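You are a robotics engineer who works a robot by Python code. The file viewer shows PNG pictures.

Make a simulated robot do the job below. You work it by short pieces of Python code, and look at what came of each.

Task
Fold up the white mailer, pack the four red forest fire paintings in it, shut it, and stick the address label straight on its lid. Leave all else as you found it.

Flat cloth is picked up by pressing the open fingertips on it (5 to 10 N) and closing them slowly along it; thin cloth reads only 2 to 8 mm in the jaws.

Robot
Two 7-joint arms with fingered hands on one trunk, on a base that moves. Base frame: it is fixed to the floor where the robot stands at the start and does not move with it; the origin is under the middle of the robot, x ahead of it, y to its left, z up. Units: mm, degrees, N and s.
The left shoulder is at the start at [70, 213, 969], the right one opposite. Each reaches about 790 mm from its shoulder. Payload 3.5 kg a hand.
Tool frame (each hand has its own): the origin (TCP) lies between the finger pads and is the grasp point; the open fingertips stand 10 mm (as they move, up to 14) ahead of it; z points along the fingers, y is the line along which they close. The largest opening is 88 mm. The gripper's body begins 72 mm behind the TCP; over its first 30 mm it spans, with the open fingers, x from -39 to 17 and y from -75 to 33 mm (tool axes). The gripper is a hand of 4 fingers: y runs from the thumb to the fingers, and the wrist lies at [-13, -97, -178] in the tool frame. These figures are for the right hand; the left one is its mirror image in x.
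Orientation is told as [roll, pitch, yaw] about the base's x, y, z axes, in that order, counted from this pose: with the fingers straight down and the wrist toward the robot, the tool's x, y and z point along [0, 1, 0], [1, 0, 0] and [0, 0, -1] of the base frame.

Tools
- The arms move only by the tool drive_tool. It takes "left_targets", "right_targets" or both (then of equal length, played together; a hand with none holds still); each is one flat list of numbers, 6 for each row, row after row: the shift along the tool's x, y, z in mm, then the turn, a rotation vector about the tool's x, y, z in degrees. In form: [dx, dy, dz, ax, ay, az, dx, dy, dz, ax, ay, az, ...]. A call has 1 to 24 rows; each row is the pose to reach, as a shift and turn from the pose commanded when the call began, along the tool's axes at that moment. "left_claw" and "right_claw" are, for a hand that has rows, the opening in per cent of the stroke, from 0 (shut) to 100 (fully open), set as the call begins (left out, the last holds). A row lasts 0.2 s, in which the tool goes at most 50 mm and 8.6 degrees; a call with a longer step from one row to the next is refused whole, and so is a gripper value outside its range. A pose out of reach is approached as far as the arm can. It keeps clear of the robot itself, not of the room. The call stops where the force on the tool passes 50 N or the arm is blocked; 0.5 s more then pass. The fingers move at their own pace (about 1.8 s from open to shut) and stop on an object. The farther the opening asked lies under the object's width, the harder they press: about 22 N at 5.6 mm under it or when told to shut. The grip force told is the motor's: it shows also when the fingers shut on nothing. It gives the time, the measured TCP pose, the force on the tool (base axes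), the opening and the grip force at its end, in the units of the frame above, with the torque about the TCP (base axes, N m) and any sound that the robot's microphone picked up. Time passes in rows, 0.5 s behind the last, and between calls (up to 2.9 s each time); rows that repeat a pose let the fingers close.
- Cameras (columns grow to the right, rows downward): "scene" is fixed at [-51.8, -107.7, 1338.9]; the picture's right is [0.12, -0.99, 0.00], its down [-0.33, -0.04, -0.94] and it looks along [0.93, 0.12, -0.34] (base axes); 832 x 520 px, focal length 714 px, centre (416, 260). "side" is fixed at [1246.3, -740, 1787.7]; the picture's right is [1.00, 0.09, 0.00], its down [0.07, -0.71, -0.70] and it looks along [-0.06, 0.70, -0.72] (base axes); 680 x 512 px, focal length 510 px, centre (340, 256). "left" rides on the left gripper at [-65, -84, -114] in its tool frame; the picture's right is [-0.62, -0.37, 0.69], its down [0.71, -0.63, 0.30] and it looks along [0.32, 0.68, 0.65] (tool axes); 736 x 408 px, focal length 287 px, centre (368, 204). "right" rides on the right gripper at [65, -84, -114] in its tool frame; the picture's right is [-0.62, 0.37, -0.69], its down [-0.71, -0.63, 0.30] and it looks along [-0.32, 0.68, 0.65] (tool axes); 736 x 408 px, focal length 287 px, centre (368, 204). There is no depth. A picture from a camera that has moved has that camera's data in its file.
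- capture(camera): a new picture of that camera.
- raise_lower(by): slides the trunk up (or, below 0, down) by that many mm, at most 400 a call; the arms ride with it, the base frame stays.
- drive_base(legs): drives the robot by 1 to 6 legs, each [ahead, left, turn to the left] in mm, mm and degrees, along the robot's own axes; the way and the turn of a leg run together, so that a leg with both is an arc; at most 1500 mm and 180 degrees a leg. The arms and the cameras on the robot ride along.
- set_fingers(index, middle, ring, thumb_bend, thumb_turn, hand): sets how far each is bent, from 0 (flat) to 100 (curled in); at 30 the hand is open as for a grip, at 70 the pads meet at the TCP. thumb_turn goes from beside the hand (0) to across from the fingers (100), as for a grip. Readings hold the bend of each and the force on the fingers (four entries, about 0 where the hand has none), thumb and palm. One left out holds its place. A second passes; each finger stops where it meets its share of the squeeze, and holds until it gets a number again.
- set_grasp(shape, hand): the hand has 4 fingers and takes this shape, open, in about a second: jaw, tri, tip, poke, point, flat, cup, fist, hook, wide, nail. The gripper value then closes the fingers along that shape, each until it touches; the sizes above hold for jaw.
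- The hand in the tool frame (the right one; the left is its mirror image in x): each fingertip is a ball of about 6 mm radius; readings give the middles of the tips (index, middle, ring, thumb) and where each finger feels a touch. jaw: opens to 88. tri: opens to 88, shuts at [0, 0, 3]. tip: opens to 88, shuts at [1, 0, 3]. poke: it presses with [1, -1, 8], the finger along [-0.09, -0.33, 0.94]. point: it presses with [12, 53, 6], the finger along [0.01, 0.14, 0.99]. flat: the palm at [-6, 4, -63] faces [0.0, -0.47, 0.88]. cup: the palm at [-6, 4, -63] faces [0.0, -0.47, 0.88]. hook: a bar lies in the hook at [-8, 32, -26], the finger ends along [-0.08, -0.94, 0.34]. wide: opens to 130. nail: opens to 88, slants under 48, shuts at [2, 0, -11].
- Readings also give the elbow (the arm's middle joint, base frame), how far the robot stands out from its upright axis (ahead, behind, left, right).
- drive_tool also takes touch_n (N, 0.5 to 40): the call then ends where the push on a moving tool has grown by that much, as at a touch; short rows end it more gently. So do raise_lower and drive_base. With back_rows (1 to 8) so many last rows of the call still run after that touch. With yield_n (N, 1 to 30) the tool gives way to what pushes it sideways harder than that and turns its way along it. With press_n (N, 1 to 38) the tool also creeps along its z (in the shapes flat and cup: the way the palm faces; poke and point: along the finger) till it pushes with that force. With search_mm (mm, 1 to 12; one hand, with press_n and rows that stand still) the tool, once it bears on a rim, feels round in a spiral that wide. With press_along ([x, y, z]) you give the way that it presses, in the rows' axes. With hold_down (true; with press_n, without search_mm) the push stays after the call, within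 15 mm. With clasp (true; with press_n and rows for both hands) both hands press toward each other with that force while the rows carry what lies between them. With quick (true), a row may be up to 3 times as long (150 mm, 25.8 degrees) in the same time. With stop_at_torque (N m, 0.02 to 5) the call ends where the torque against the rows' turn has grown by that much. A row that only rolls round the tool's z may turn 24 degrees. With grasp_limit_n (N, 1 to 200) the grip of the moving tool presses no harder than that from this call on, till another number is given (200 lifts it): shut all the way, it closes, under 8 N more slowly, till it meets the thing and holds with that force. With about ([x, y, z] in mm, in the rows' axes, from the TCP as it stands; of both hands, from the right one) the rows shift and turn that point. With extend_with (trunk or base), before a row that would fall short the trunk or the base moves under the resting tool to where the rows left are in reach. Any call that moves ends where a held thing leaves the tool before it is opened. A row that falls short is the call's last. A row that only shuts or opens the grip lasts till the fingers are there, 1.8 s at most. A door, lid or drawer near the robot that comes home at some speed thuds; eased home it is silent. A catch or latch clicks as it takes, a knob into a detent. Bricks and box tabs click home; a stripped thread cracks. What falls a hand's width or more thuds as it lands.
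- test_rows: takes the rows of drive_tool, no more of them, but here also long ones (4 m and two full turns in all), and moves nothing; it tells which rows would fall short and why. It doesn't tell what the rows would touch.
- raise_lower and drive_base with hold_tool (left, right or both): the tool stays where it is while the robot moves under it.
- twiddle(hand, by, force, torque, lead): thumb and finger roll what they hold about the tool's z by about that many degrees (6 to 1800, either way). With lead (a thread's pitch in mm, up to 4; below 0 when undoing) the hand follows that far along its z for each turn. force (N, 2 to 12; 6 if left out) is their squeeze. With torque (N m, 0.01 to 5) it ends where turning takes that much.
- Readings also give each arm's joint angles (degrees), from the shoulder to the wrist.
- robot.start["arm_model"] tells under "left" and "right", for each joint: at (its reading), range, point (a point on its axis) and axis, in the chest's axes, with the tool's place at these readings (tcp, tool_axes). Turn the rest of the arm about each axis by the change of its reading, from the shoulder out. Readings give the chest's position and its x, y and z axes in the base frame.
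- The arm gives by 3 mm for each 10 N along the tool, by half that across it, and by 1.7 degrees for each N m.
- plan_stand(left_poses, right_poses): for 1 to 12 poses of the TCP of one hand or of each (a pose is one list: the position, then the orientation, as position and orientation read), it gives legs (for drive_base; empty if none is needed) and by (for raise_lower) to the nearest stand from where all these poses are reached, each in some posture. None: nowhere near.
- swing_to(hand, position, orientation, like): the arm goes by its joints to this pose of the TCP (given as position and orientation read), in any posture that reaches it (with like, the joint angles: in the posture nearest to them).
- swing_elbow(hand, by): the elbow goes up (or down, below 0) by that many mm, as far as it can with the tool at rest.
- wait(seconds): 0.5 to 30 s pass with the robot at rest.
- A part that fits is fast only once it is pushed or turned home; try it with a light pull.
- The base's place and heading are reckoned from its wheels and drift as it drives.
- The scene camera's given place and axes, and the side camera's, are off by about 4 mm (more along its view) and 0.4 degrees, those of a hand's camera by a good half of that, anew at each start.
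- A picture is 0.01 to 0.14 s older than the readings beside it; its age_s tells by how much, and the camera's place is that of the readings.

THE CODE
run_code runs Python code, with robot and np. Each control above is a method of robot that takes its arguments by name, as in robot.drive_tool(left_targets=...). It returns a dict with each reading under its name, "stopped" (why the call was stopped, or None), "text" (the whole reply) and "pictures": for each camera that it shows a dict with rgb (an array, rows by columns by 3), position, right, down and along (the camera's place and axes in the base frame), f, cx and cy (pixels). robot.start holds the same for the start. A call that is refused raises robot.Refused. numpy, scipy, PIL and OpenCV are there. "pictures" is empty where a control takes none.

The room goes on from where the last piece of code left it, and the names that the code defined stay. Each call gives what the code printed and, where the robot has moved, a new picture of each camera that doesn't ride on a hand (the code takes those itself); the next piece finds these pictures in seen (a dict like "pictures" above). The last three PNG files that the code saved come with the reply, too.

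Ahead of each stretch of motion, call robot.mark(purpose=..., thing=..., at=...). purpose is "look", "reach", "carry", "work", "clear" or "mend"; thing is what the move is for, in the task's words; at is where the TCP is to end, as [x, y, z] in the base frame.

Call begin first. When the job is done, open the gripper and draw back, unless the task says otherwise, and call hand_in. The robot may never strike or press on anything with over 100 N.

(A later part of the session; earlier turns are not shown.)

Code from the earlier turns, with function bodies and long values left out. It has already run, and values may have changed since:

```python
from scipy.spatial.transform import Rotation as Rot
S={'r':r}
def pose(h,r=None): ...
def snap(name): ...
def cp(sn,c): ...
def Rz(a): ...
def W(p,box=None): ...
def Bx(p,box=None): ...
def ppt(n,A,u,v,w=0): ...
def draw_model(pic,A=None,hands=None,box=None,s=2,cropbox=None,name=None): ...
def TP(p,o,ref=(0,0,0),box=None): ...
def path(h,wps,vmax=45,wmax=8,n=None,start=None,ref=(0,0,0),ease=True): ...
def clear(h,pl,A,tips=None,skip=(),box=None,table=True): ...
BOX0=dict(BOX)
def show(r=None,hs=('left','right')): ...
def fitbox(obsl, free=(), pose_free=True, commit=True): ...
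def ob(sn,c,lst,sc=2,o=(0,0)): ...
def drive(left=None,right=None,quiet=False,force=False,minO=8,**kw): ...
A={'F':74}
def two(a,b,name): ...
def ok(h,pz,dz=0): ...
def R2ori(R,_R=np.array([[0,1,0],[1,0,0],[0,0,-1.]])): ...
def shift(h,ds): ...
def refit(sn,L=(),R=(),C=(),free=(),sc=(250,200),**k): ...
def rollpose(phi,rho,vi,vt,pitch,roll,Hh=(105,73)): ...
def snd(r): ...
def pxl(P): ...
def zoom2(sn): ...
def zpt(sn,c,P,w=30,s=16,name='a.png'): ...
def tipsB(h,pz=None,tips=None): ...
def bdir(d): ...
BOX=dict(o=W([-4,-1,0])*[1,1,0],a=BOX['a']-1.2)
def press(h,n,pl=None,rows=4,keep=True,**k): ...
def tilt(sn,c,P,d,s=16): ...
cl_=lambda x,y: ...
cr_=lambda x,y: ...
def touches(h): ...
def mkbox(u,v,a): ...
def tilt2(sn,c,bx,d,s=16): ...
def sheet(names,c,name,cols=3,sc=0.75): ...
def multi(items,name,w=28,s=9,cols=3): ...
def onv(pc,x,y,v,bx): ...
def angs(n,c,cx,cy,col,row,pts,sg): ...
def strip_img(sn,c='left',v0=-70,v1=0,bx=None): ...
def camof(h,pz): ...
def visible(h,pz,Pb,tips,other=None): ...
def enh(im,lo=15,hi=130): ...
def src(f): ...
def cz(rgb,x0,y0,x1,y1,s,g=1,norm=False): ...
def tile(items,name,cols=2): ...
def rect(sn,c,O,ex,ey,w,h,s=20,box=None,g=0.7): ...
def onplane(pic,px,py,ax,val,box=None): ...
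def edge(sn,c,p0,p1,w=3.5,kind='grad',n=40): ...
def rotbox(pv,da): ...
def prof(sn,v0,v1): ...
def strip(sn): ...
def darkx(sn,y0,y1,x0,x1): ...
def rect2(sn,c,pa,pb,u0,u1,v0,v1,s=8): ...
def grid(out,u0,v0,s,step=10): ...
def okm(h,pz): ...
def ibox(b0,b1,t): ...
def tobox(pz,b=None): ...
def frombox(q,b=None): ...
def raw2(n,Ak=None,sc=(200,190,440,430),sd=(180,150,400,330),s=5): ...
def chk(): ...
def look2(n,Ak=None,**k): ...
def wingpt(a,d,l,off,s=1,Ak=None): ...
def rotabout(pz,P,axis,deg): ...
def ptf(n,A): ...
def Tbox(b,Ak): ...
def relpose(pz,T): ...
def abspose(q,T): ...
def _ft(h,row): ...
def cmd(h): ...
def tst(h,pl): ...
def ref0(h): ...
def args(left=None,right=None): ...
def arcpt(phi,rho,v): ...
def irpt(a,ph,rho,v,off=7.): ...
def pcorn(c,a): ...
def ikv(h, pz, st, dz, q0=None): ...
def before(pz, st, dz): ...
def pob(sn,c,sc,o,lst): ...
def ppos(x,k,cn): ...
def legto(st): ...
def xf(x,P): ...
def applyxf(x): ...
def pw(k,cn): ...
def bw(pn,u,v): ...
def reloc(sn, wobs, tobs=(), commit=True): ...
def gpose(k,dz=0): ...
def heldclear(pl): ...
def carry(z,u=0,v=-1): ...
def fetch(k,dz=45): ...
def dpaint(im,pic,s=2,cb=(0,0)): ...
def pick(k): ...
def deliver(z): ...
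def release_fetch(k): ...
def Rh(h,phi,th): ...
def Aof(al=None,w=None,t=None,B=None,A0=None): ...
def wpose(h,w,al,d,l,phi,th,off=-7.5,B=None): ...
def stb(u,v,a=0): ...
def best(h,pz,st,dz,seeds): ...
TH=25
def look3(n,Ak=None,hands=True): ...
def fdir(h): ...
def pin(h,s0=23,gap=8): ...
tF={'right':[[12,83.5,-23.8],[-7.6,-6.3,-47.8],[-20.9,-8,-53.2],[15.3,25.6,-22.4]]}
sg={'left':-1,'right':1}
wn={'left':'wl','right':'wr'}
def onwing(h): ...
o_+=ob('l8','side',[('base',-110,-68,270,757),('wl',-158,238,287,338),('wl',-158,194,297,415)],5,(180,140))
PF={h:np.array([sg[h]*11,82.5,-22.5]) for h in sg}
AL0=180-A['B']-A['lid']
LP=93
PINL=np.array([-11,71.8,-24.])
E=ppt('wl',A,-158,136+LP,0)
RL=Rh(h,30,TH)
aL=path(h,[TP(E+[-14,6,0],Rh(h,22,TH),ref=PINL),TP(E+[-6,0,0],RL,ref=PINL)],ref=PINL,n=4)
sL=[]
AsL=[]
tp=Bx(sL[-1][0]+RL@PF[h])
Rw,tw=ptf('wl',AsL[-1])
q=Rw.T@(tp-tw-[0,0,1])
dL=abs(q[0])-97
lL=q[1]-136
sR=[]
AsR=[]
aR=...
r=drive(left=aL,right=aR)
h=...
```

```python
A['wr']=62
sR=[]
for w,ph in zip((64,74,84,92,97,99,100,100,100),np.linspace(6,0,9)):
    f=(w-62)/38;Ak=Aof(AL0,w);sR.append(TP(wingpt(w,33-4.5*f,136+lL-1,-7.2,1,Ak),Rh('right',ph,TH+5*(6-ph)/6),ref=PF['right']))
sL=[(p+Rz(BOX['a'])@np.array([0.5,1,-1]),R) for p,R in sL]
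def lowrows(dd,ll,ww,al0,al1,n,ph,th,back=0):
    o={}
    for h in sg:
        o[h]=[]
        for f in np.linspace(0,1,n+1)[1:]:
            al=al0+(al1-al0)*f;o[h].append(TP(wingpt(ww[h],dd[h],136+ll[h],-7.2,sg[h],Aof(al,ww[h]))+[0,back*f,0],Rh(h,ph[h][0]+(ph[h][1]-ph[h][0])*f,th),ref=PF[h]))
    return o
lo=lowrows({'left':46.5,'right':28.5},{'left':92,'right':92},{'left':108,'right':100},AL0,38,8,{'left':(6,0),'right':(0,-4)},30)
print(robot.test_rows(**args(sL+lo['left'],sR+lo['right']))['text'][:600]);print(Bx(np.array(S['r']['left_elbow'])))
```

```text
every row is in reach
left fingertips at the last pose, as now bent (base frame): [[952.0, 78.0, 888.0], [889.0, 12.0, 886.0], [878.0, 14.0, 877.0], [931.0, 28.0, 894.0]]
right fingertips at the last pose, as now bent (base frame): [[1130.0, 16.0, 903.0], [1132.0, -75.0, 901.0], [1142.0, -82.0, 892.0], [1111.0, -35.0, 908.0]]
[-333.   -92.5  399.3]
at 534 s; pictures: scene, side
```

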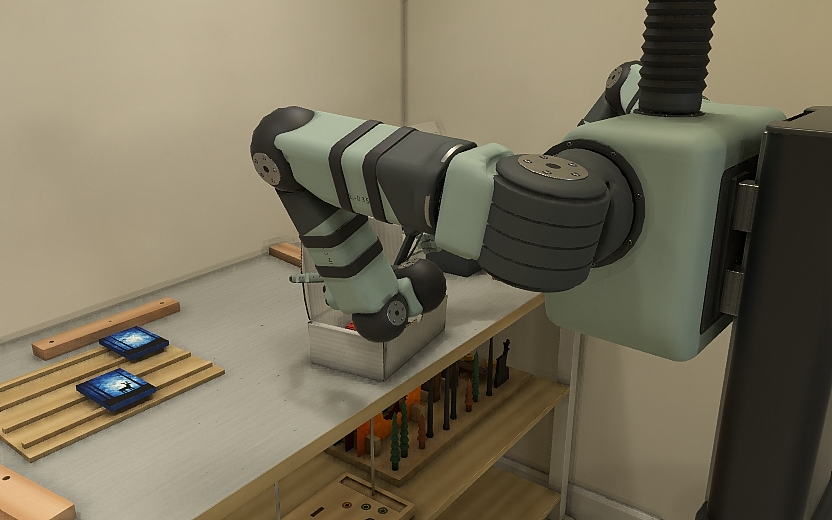

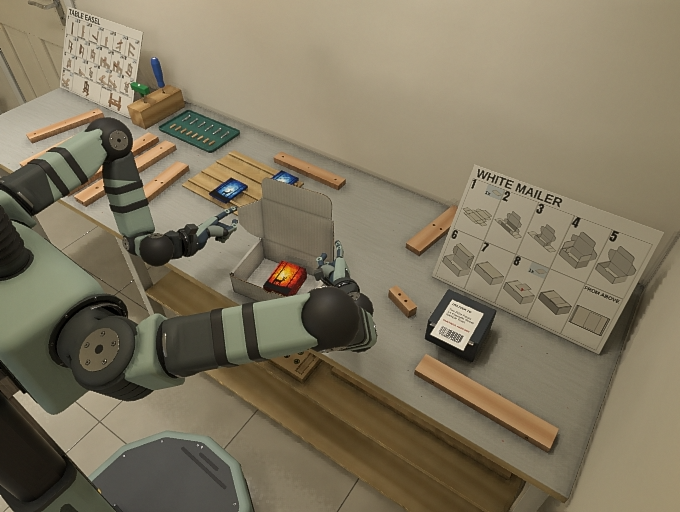

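```python
robot.mark(purpose='work',thing='white mailer lid wings',at=list(map(float,sL[-1][0])))
r=drive(left=sL,right=sR);print(r['left_fingertips'][0],r['right_fingertips'][0])
A.update(wl=108,wr=100);look3('m1')
```

```text
t 536.7 stopped None {}
left tcp [-66.8 -46.1 144.2] ori [-60.2   0.3   6.2] F [-1.3  0.1  0.5] w 44.6 ff [1.3, 0.0, 0.0, 0.1, 0.0, 0.0] 
   idx [-93.2  36.8 165.8] th [-82.3 -20.8 168.1] q [ 79  41  66 128 -17  58 -31]
right tcp [ 86.  -29.8 144.1] ori [60.1  0.2 -0.4] F [ 1.5 -0.7 -1.6] w 45.9 ff [1.3, 0.0, 0.0, 0.0, 0.1, 0.0] 
   idx [104.8  57.7 169.7] th [ 98.   -4.2 168.4] q [115  43  11  96 -42 -18 -13]
{'left_touch': [[-12.2, 85.8, -21.4], None, None, None], 'right_touch': [[16.8, 86.5, -25.4], None, None, None], "left joints allow a turn about the tool's z of": [220.0, 0.0], "right joints allow a turn about the tool's z of": [170.0, -50.0], 'stops so far': 1}
[-10.6, 85.1, -26.0] [13.4, 87.6, -28.7]
at 537 s; pictures: scene, side, b.png, c.png, a.png
```

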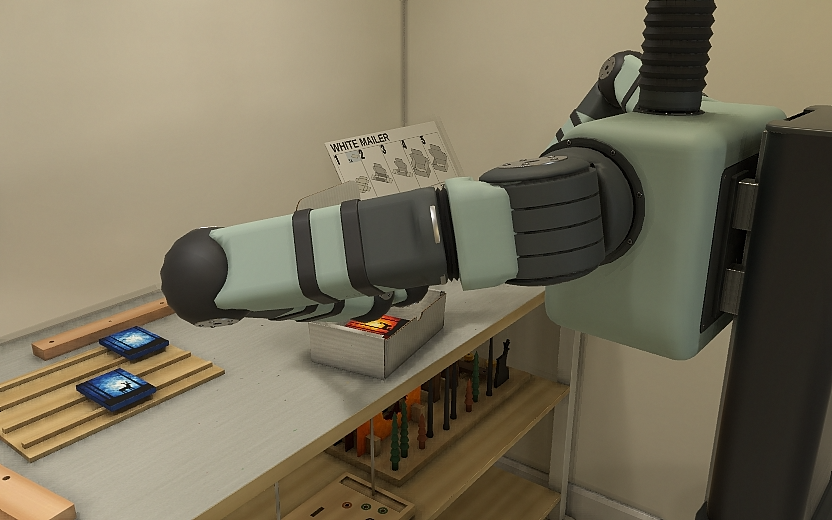

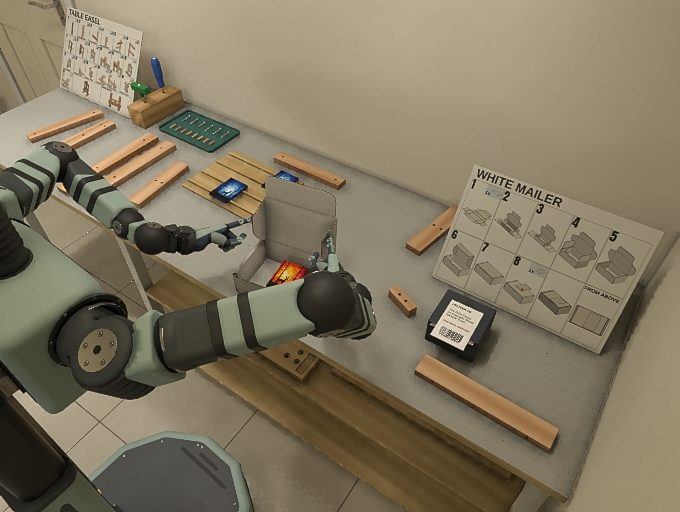

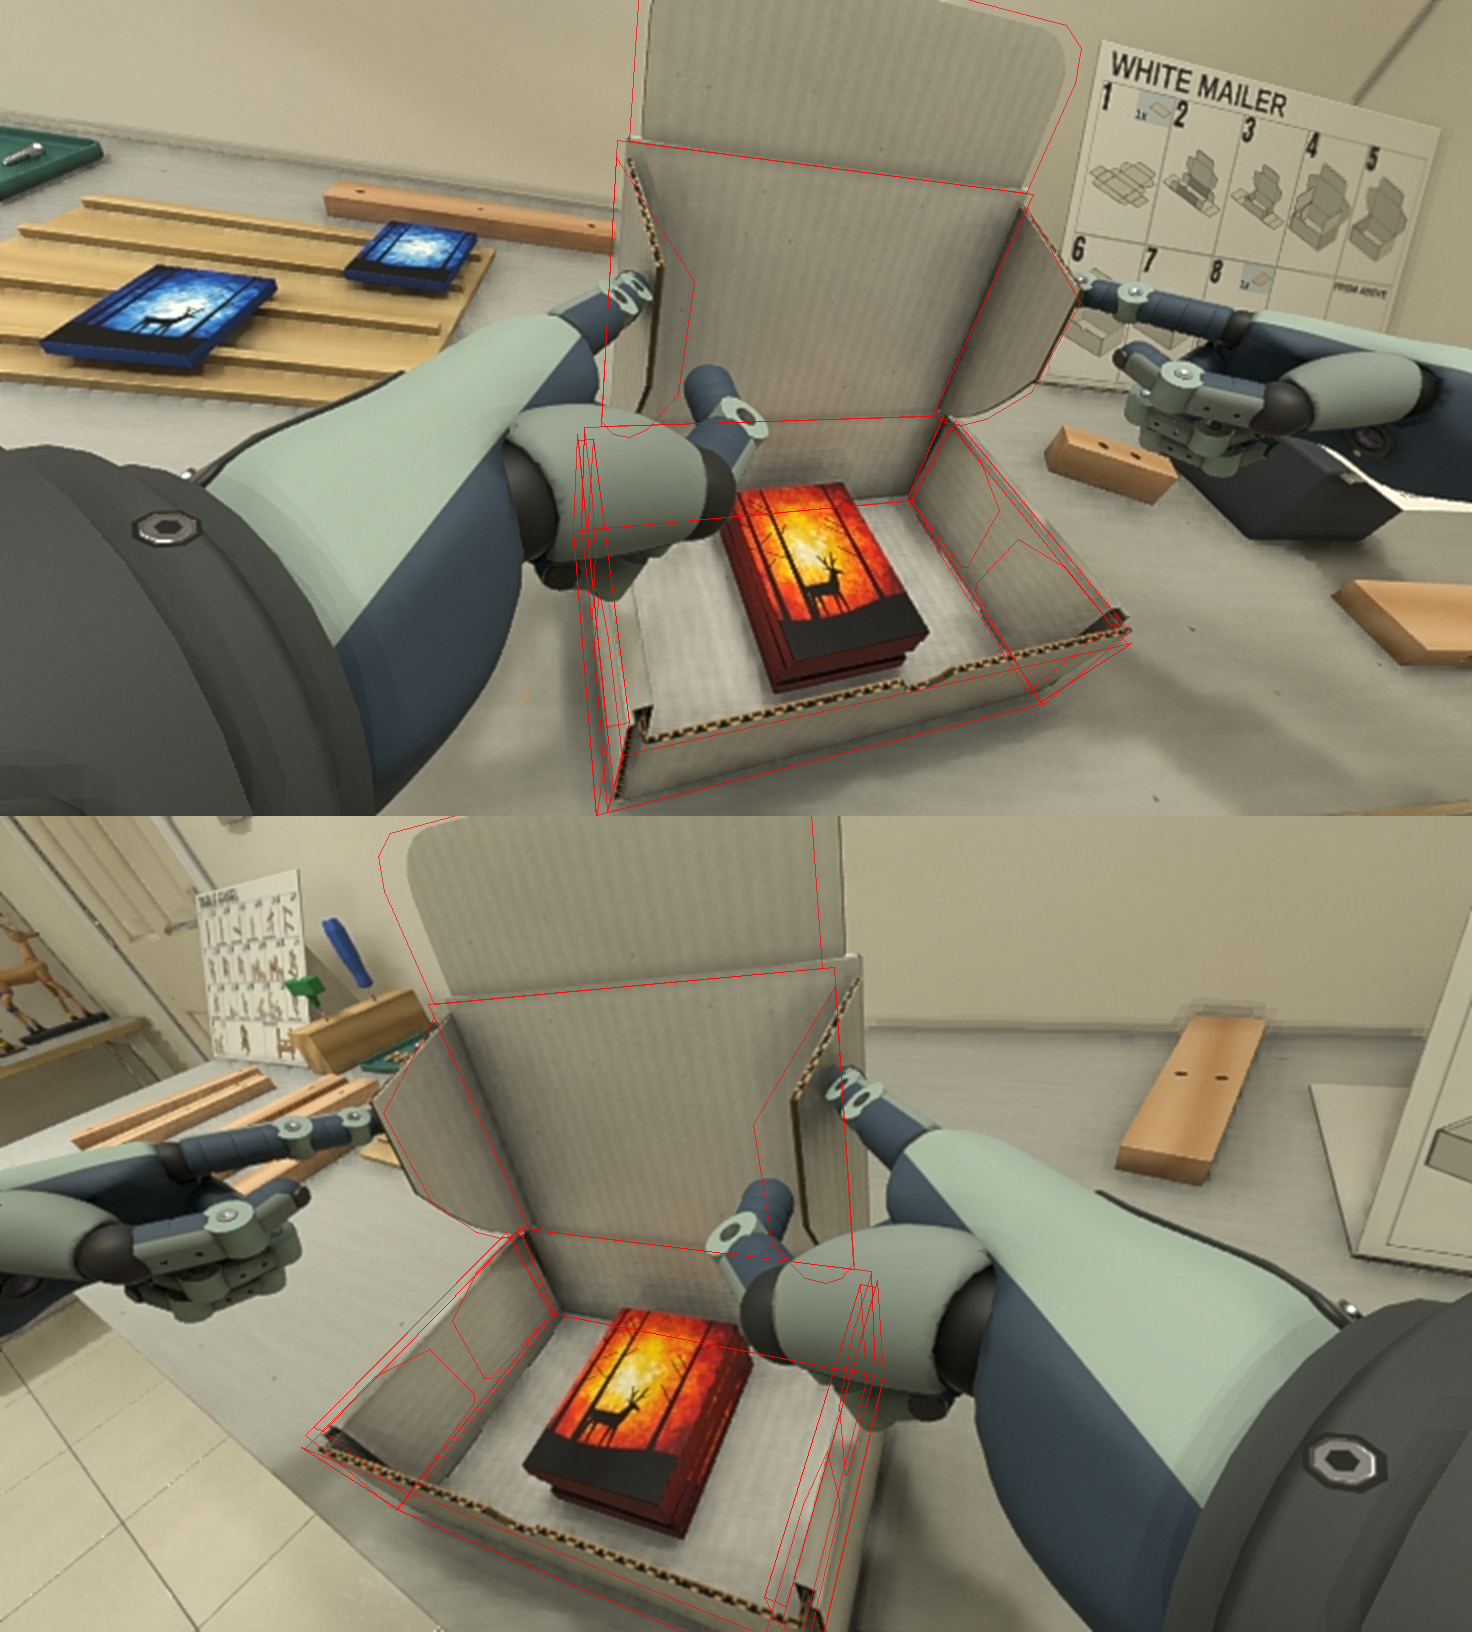

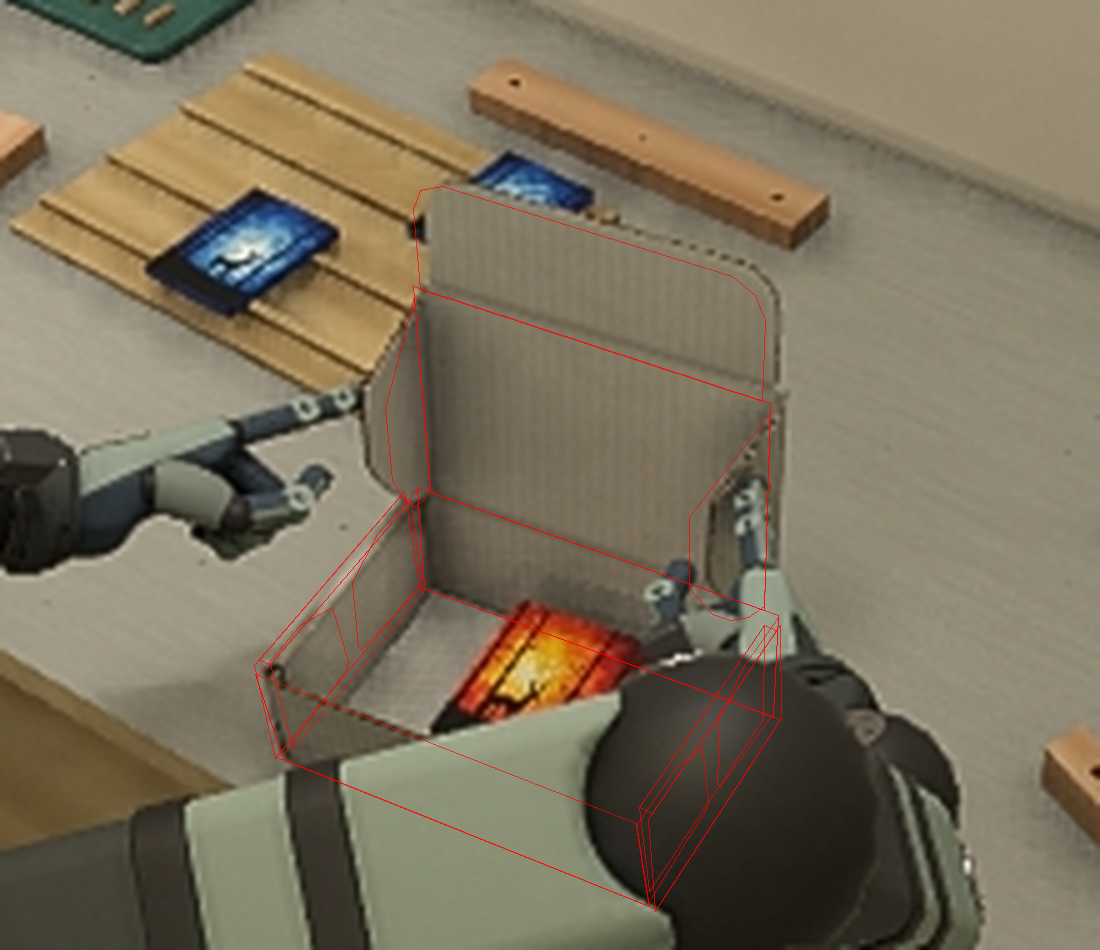

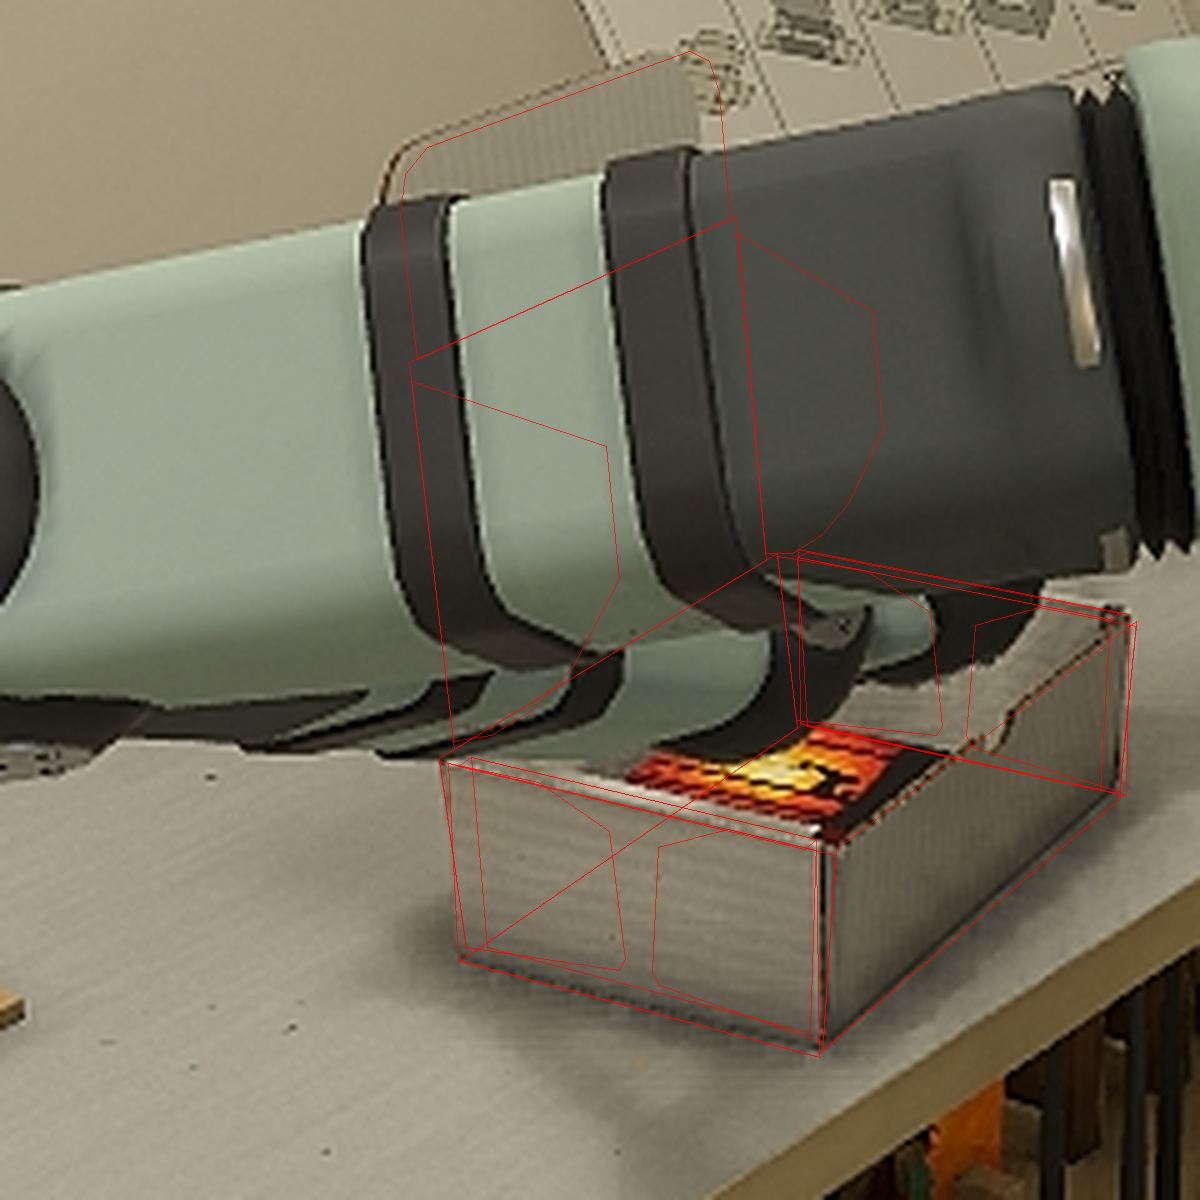

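```python
o_=ob('m1','left',[('lid',-97,266,626,137),('lid',97,266,1029,190),('wl',-158,238,661,265),('wl',-158,194,648,386),('wr',158,238,1078,290),('wr',158,194,1036,381),('base',-110,-68,617,800),('base',110,-68,1041,700),('base',101,66,912,495)])
o_+=ob('m1','right',[('lid',97,266,860,140),('wr',158,238,794,282),('wr',158,194,805,410),('wl',-158,238,373,287),('wl',-158,194,416,375),('base',-101,66,563,496)])
o_+=ob('m1','scene',[('base',-110,-68,822,1048),('base',-110,68,460,958),('base',110,-68,1119,788)],5,(220,170))
fitbox(o_,free=('B','lid','wl','wr'))
AL0=180-A['B']-A['lid'];HG=ppt('lid',A,0,136);print(AL0,HG,[onwing(h) for h in sg],Bx(np.array(S['r']['left_elbow'])))
def lidrot(P,dal,HG=None):
    HG=ppt('lid',A,0,136) if HG is None else HG
    return HG+Rot.from_euler('x',-dal,degrees=True).apply(np.array(P)-HG)   # dal<0 closes
lo={};As=[Aof(al) for al in np.linspace(AL0,39,11)[1:]]
for h in sg:
    p,R=ref0(h);pm,Rm=pose(h);t=Bx(pm+Rm@np.array(S['r'][h+'_fingertips'][0]));lo[h]=[]
    for k,al in enumerate(np.linspace(AL0,39,11)[1:]):
        f=(k+1)/10;d_=lidrot(t,al-AL0)-t+[-sg[h]*2.5*min(1,3*f),4*f,0]
        lo[h].append((p+Rz(BOX['a'])@d_,R))
    print(h,t.round(),(t+d_).round(),clear(h,lo[h],As,skip=('idxT','idx'))[-4:],clear(h,lo[h],As,skip=())[-1])
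print(robot.test_rows(**args(lo['left'],lo['right']))['text'][:200])
look3('m2')
```

```text
box in BOX0 [-35.1  -1.2   0. ] 5.26 {'B': np.float64(83.3), 'lid': np.float64(-0.0), 'wl': np.float64(90.6), 'wr': np.float64(96.9)} res [ 2.4 -0.1 -0.6 -0.8 -0.8  0.3  0.1 -1.   1.9 -0.9  0.5 -2.  -1.3  1.7  4.7 -5.3 -2.8 -0.3 -0.6  0.6 -1.   1.4 -0.  -0.2  0.1 -0.3  1.6  1.1  3.1
  0.7 -0.1 -1.1 -0.1 -1.7  0.6 -1.4]
96.6671350577936 [ 0.  75.  69.5] [array([52.3, 90.8, -3.2]), array([34.2, 96.8, -5.7])] [-504.  -120.   309.4]
left [-100.   34.  166.] [-97. -25.  86.] [(15, 'ring', 'F'), (13, 'ring', 'F'), (8, 'mid', 'F'), (7, 'mid', 'F')] (-6, 'idxT', 'wl')
right [ 99.  52. 170.] [ 96. -18. 103.] [(22, 'ring', 'F'), (16, 'ring', 'F'), (12, 'ring', 'F'), (9, 'mid', 'F')] (-6, 'idxT', 'wr')
every row is in reach
left fingertips at the last pose, as now bent (base frame): [[952.0, 91.0, 891.0], [901.0, 9.0, 881.0], [890.0, 10.0, 873.0], [941.0, 29.0, 889.0]]
right fingertips at the last p
at 537 s; pictures: scene, side, b.png, c.png, a.png
```

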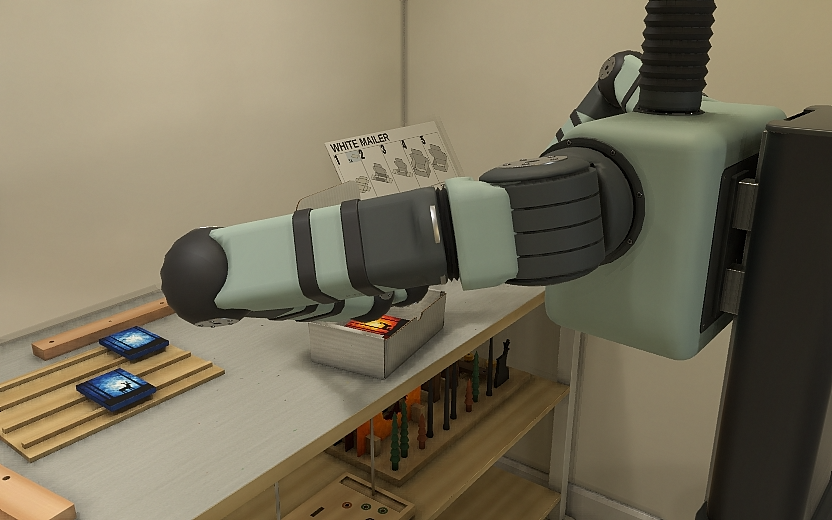

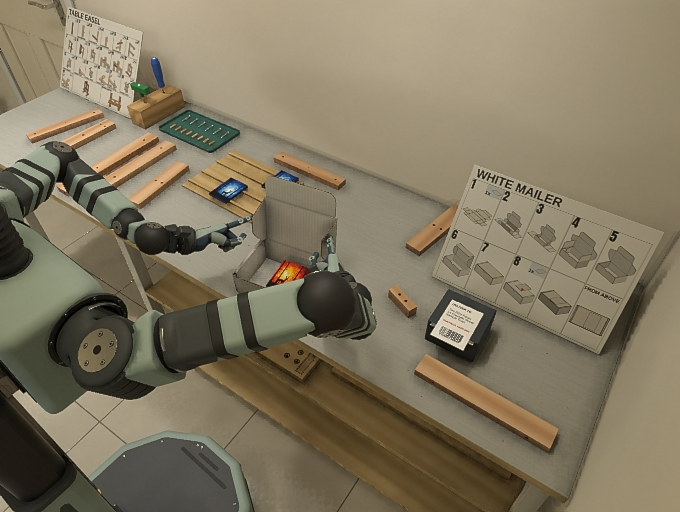

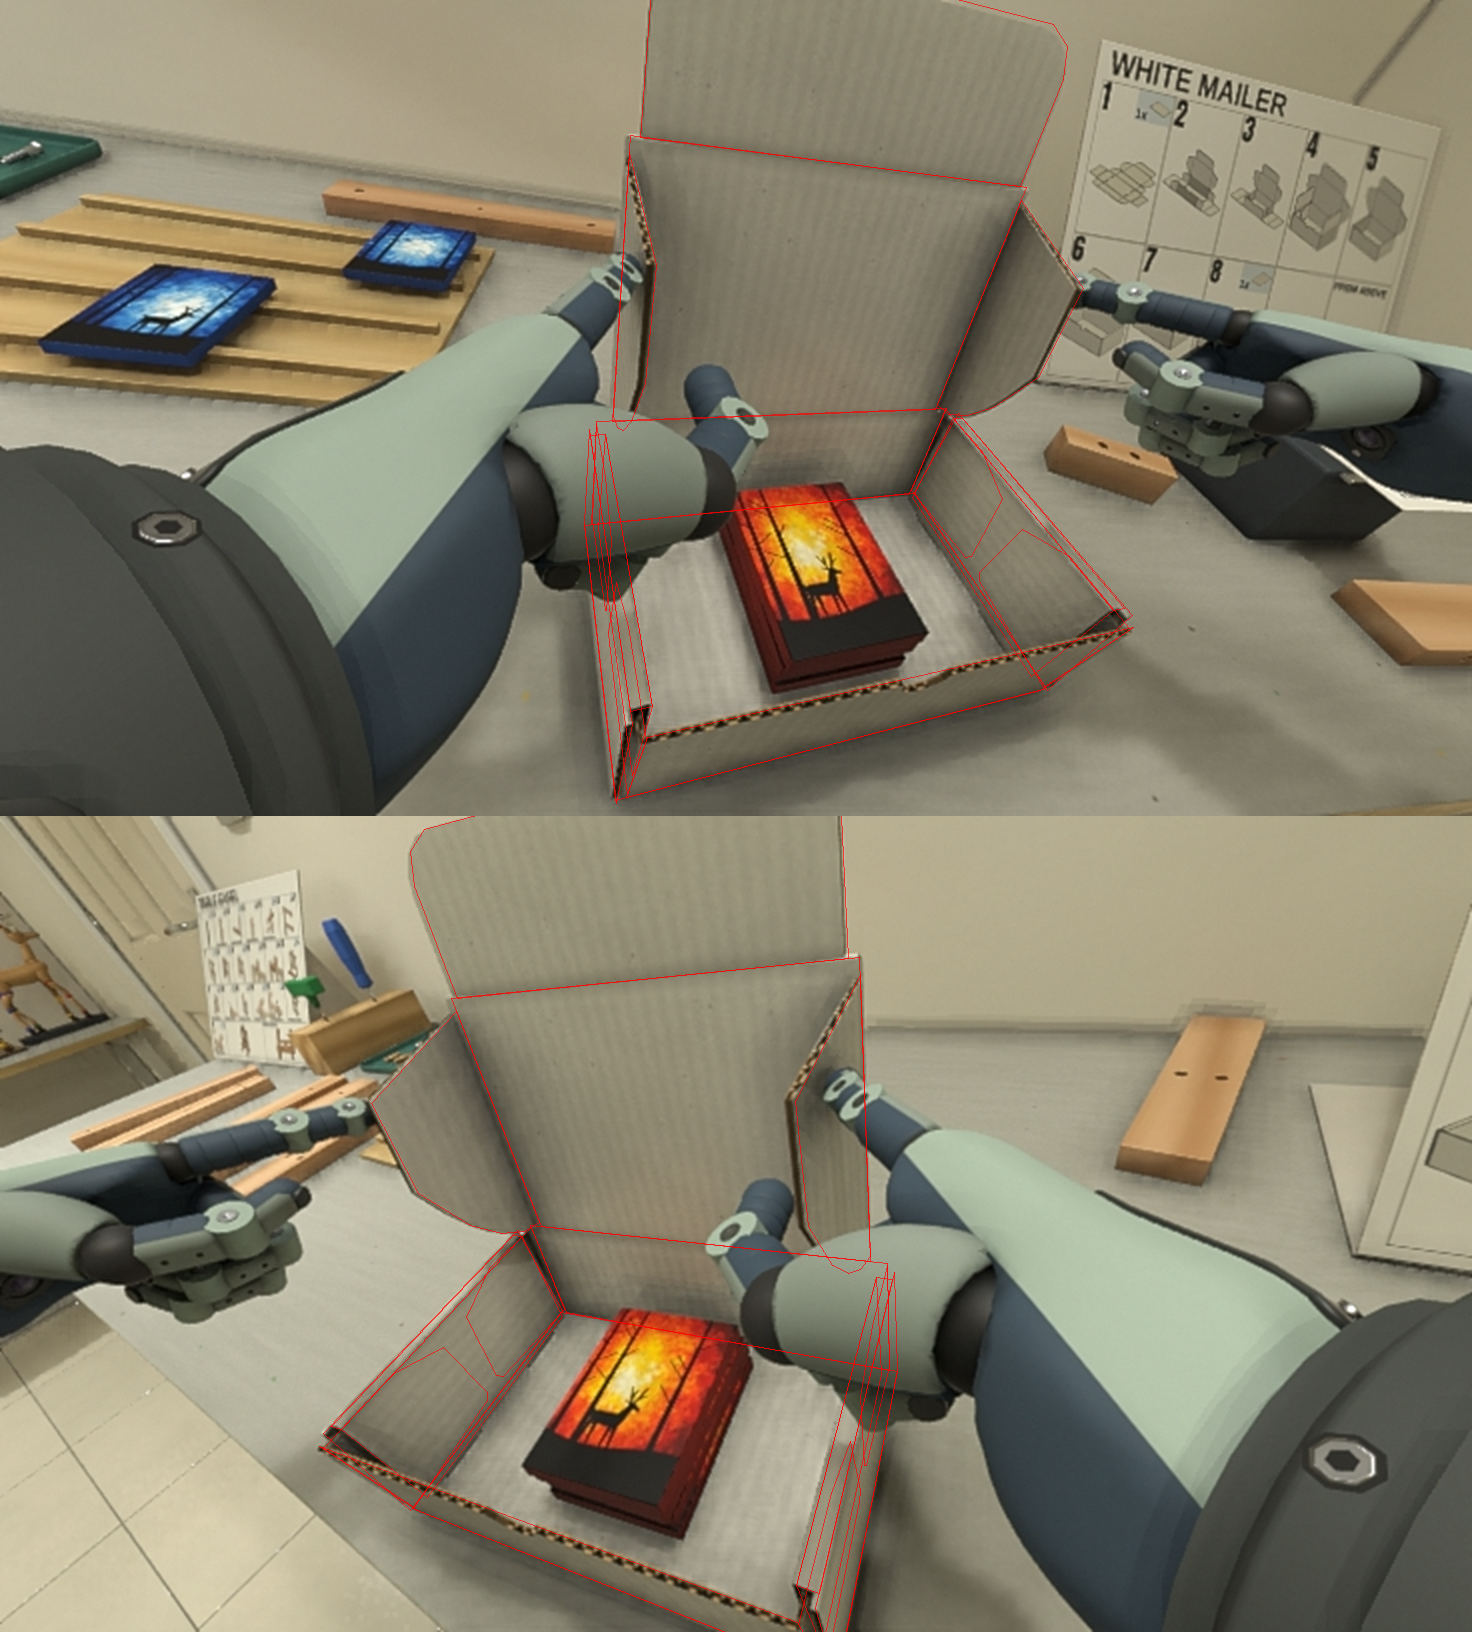

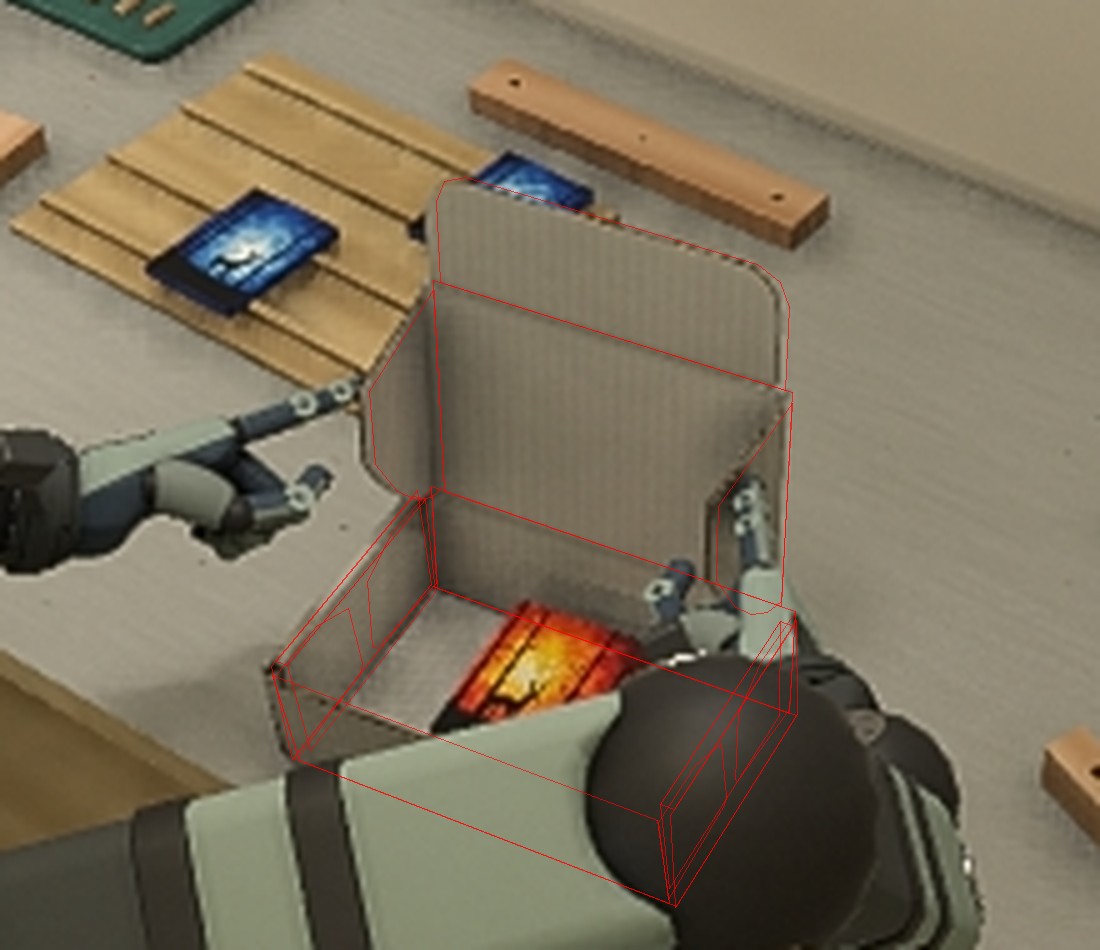

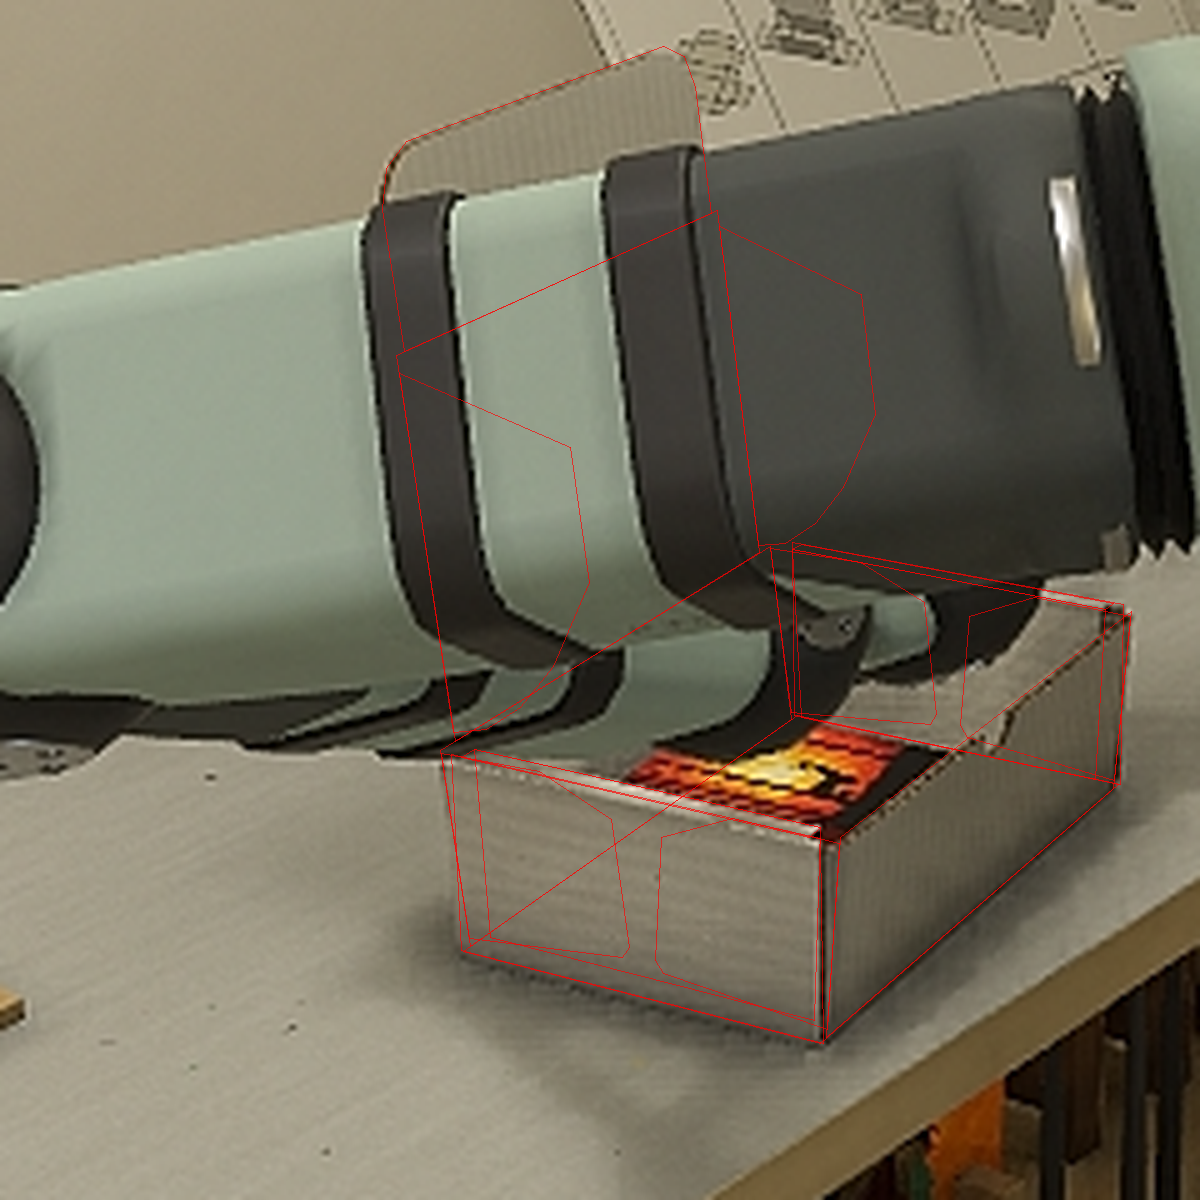

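```python
for h in sg:
    p,R=ref0(h);pm,Rm=pose(h);t=Bx(pm+Rm@np.array(S['r'][h+'_fingertips'][0]));lo[h]=[]
    for k,f in enumerate((.04,.12,.22,.33,.44,.55,.66,.77,.87,.95,1)):
        d_=lidrot(t,(39-AL0)*f)-t+[-sg[h]*(4.5 if h=='left' else 2.5)*min(1,(k+1)/3),6*f,0]
        lo[h].append((p+Rz(BOX['a'])@d_,R))
robot.mark(purpose='work',thing='white mailer lid',at=list(map(float,lo['right'][-1][0])))
r=drive(left=lo['left'],right=lo['right']);print(r['left_fingertips'][0],r['right_fingertips'][0])
A.update(Aof(39,98));look3('m3')
```

```text
t 539.6 stopped None {}
left tcp [ -70.3 -105.5   63.7] ori [-60.1   0.2   5.2] F [-0.4  0.2 -1.2] w 40.4 ff [0.0, 0.0, 0.0, 0.0, 0.1, 0.0] 
   idx [-90.5 -26.2  82.8] th [-85.4 -80.   87.7] q [ 62  29  52 122 -63  54 -68]
right tcp [  75.7 -102.4   77.1] ori [60.   0.  -0.9] F [-0.5  0.3  0.4] w 40.5 ff [0.0, 0.0, 0.0, 0.1, 0.0, 0.0] 
   idx [ 90.6 -21.2  95.6] th [ 87.9 -77.  101.5] q [106  47   6 102 -47 -14 -26]
{"left joints allow a turn about the tool's z of": [210.0, -10.0], "right joints allow a turn about the tool's z of": [280.0, -60.0], 'stops so far': 1}
[-10.4, 80.8, -20.8] [9.2, 81.4, -21.1]
at 540 s; pictures: scene, side, b.png, c.png, a.png
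```

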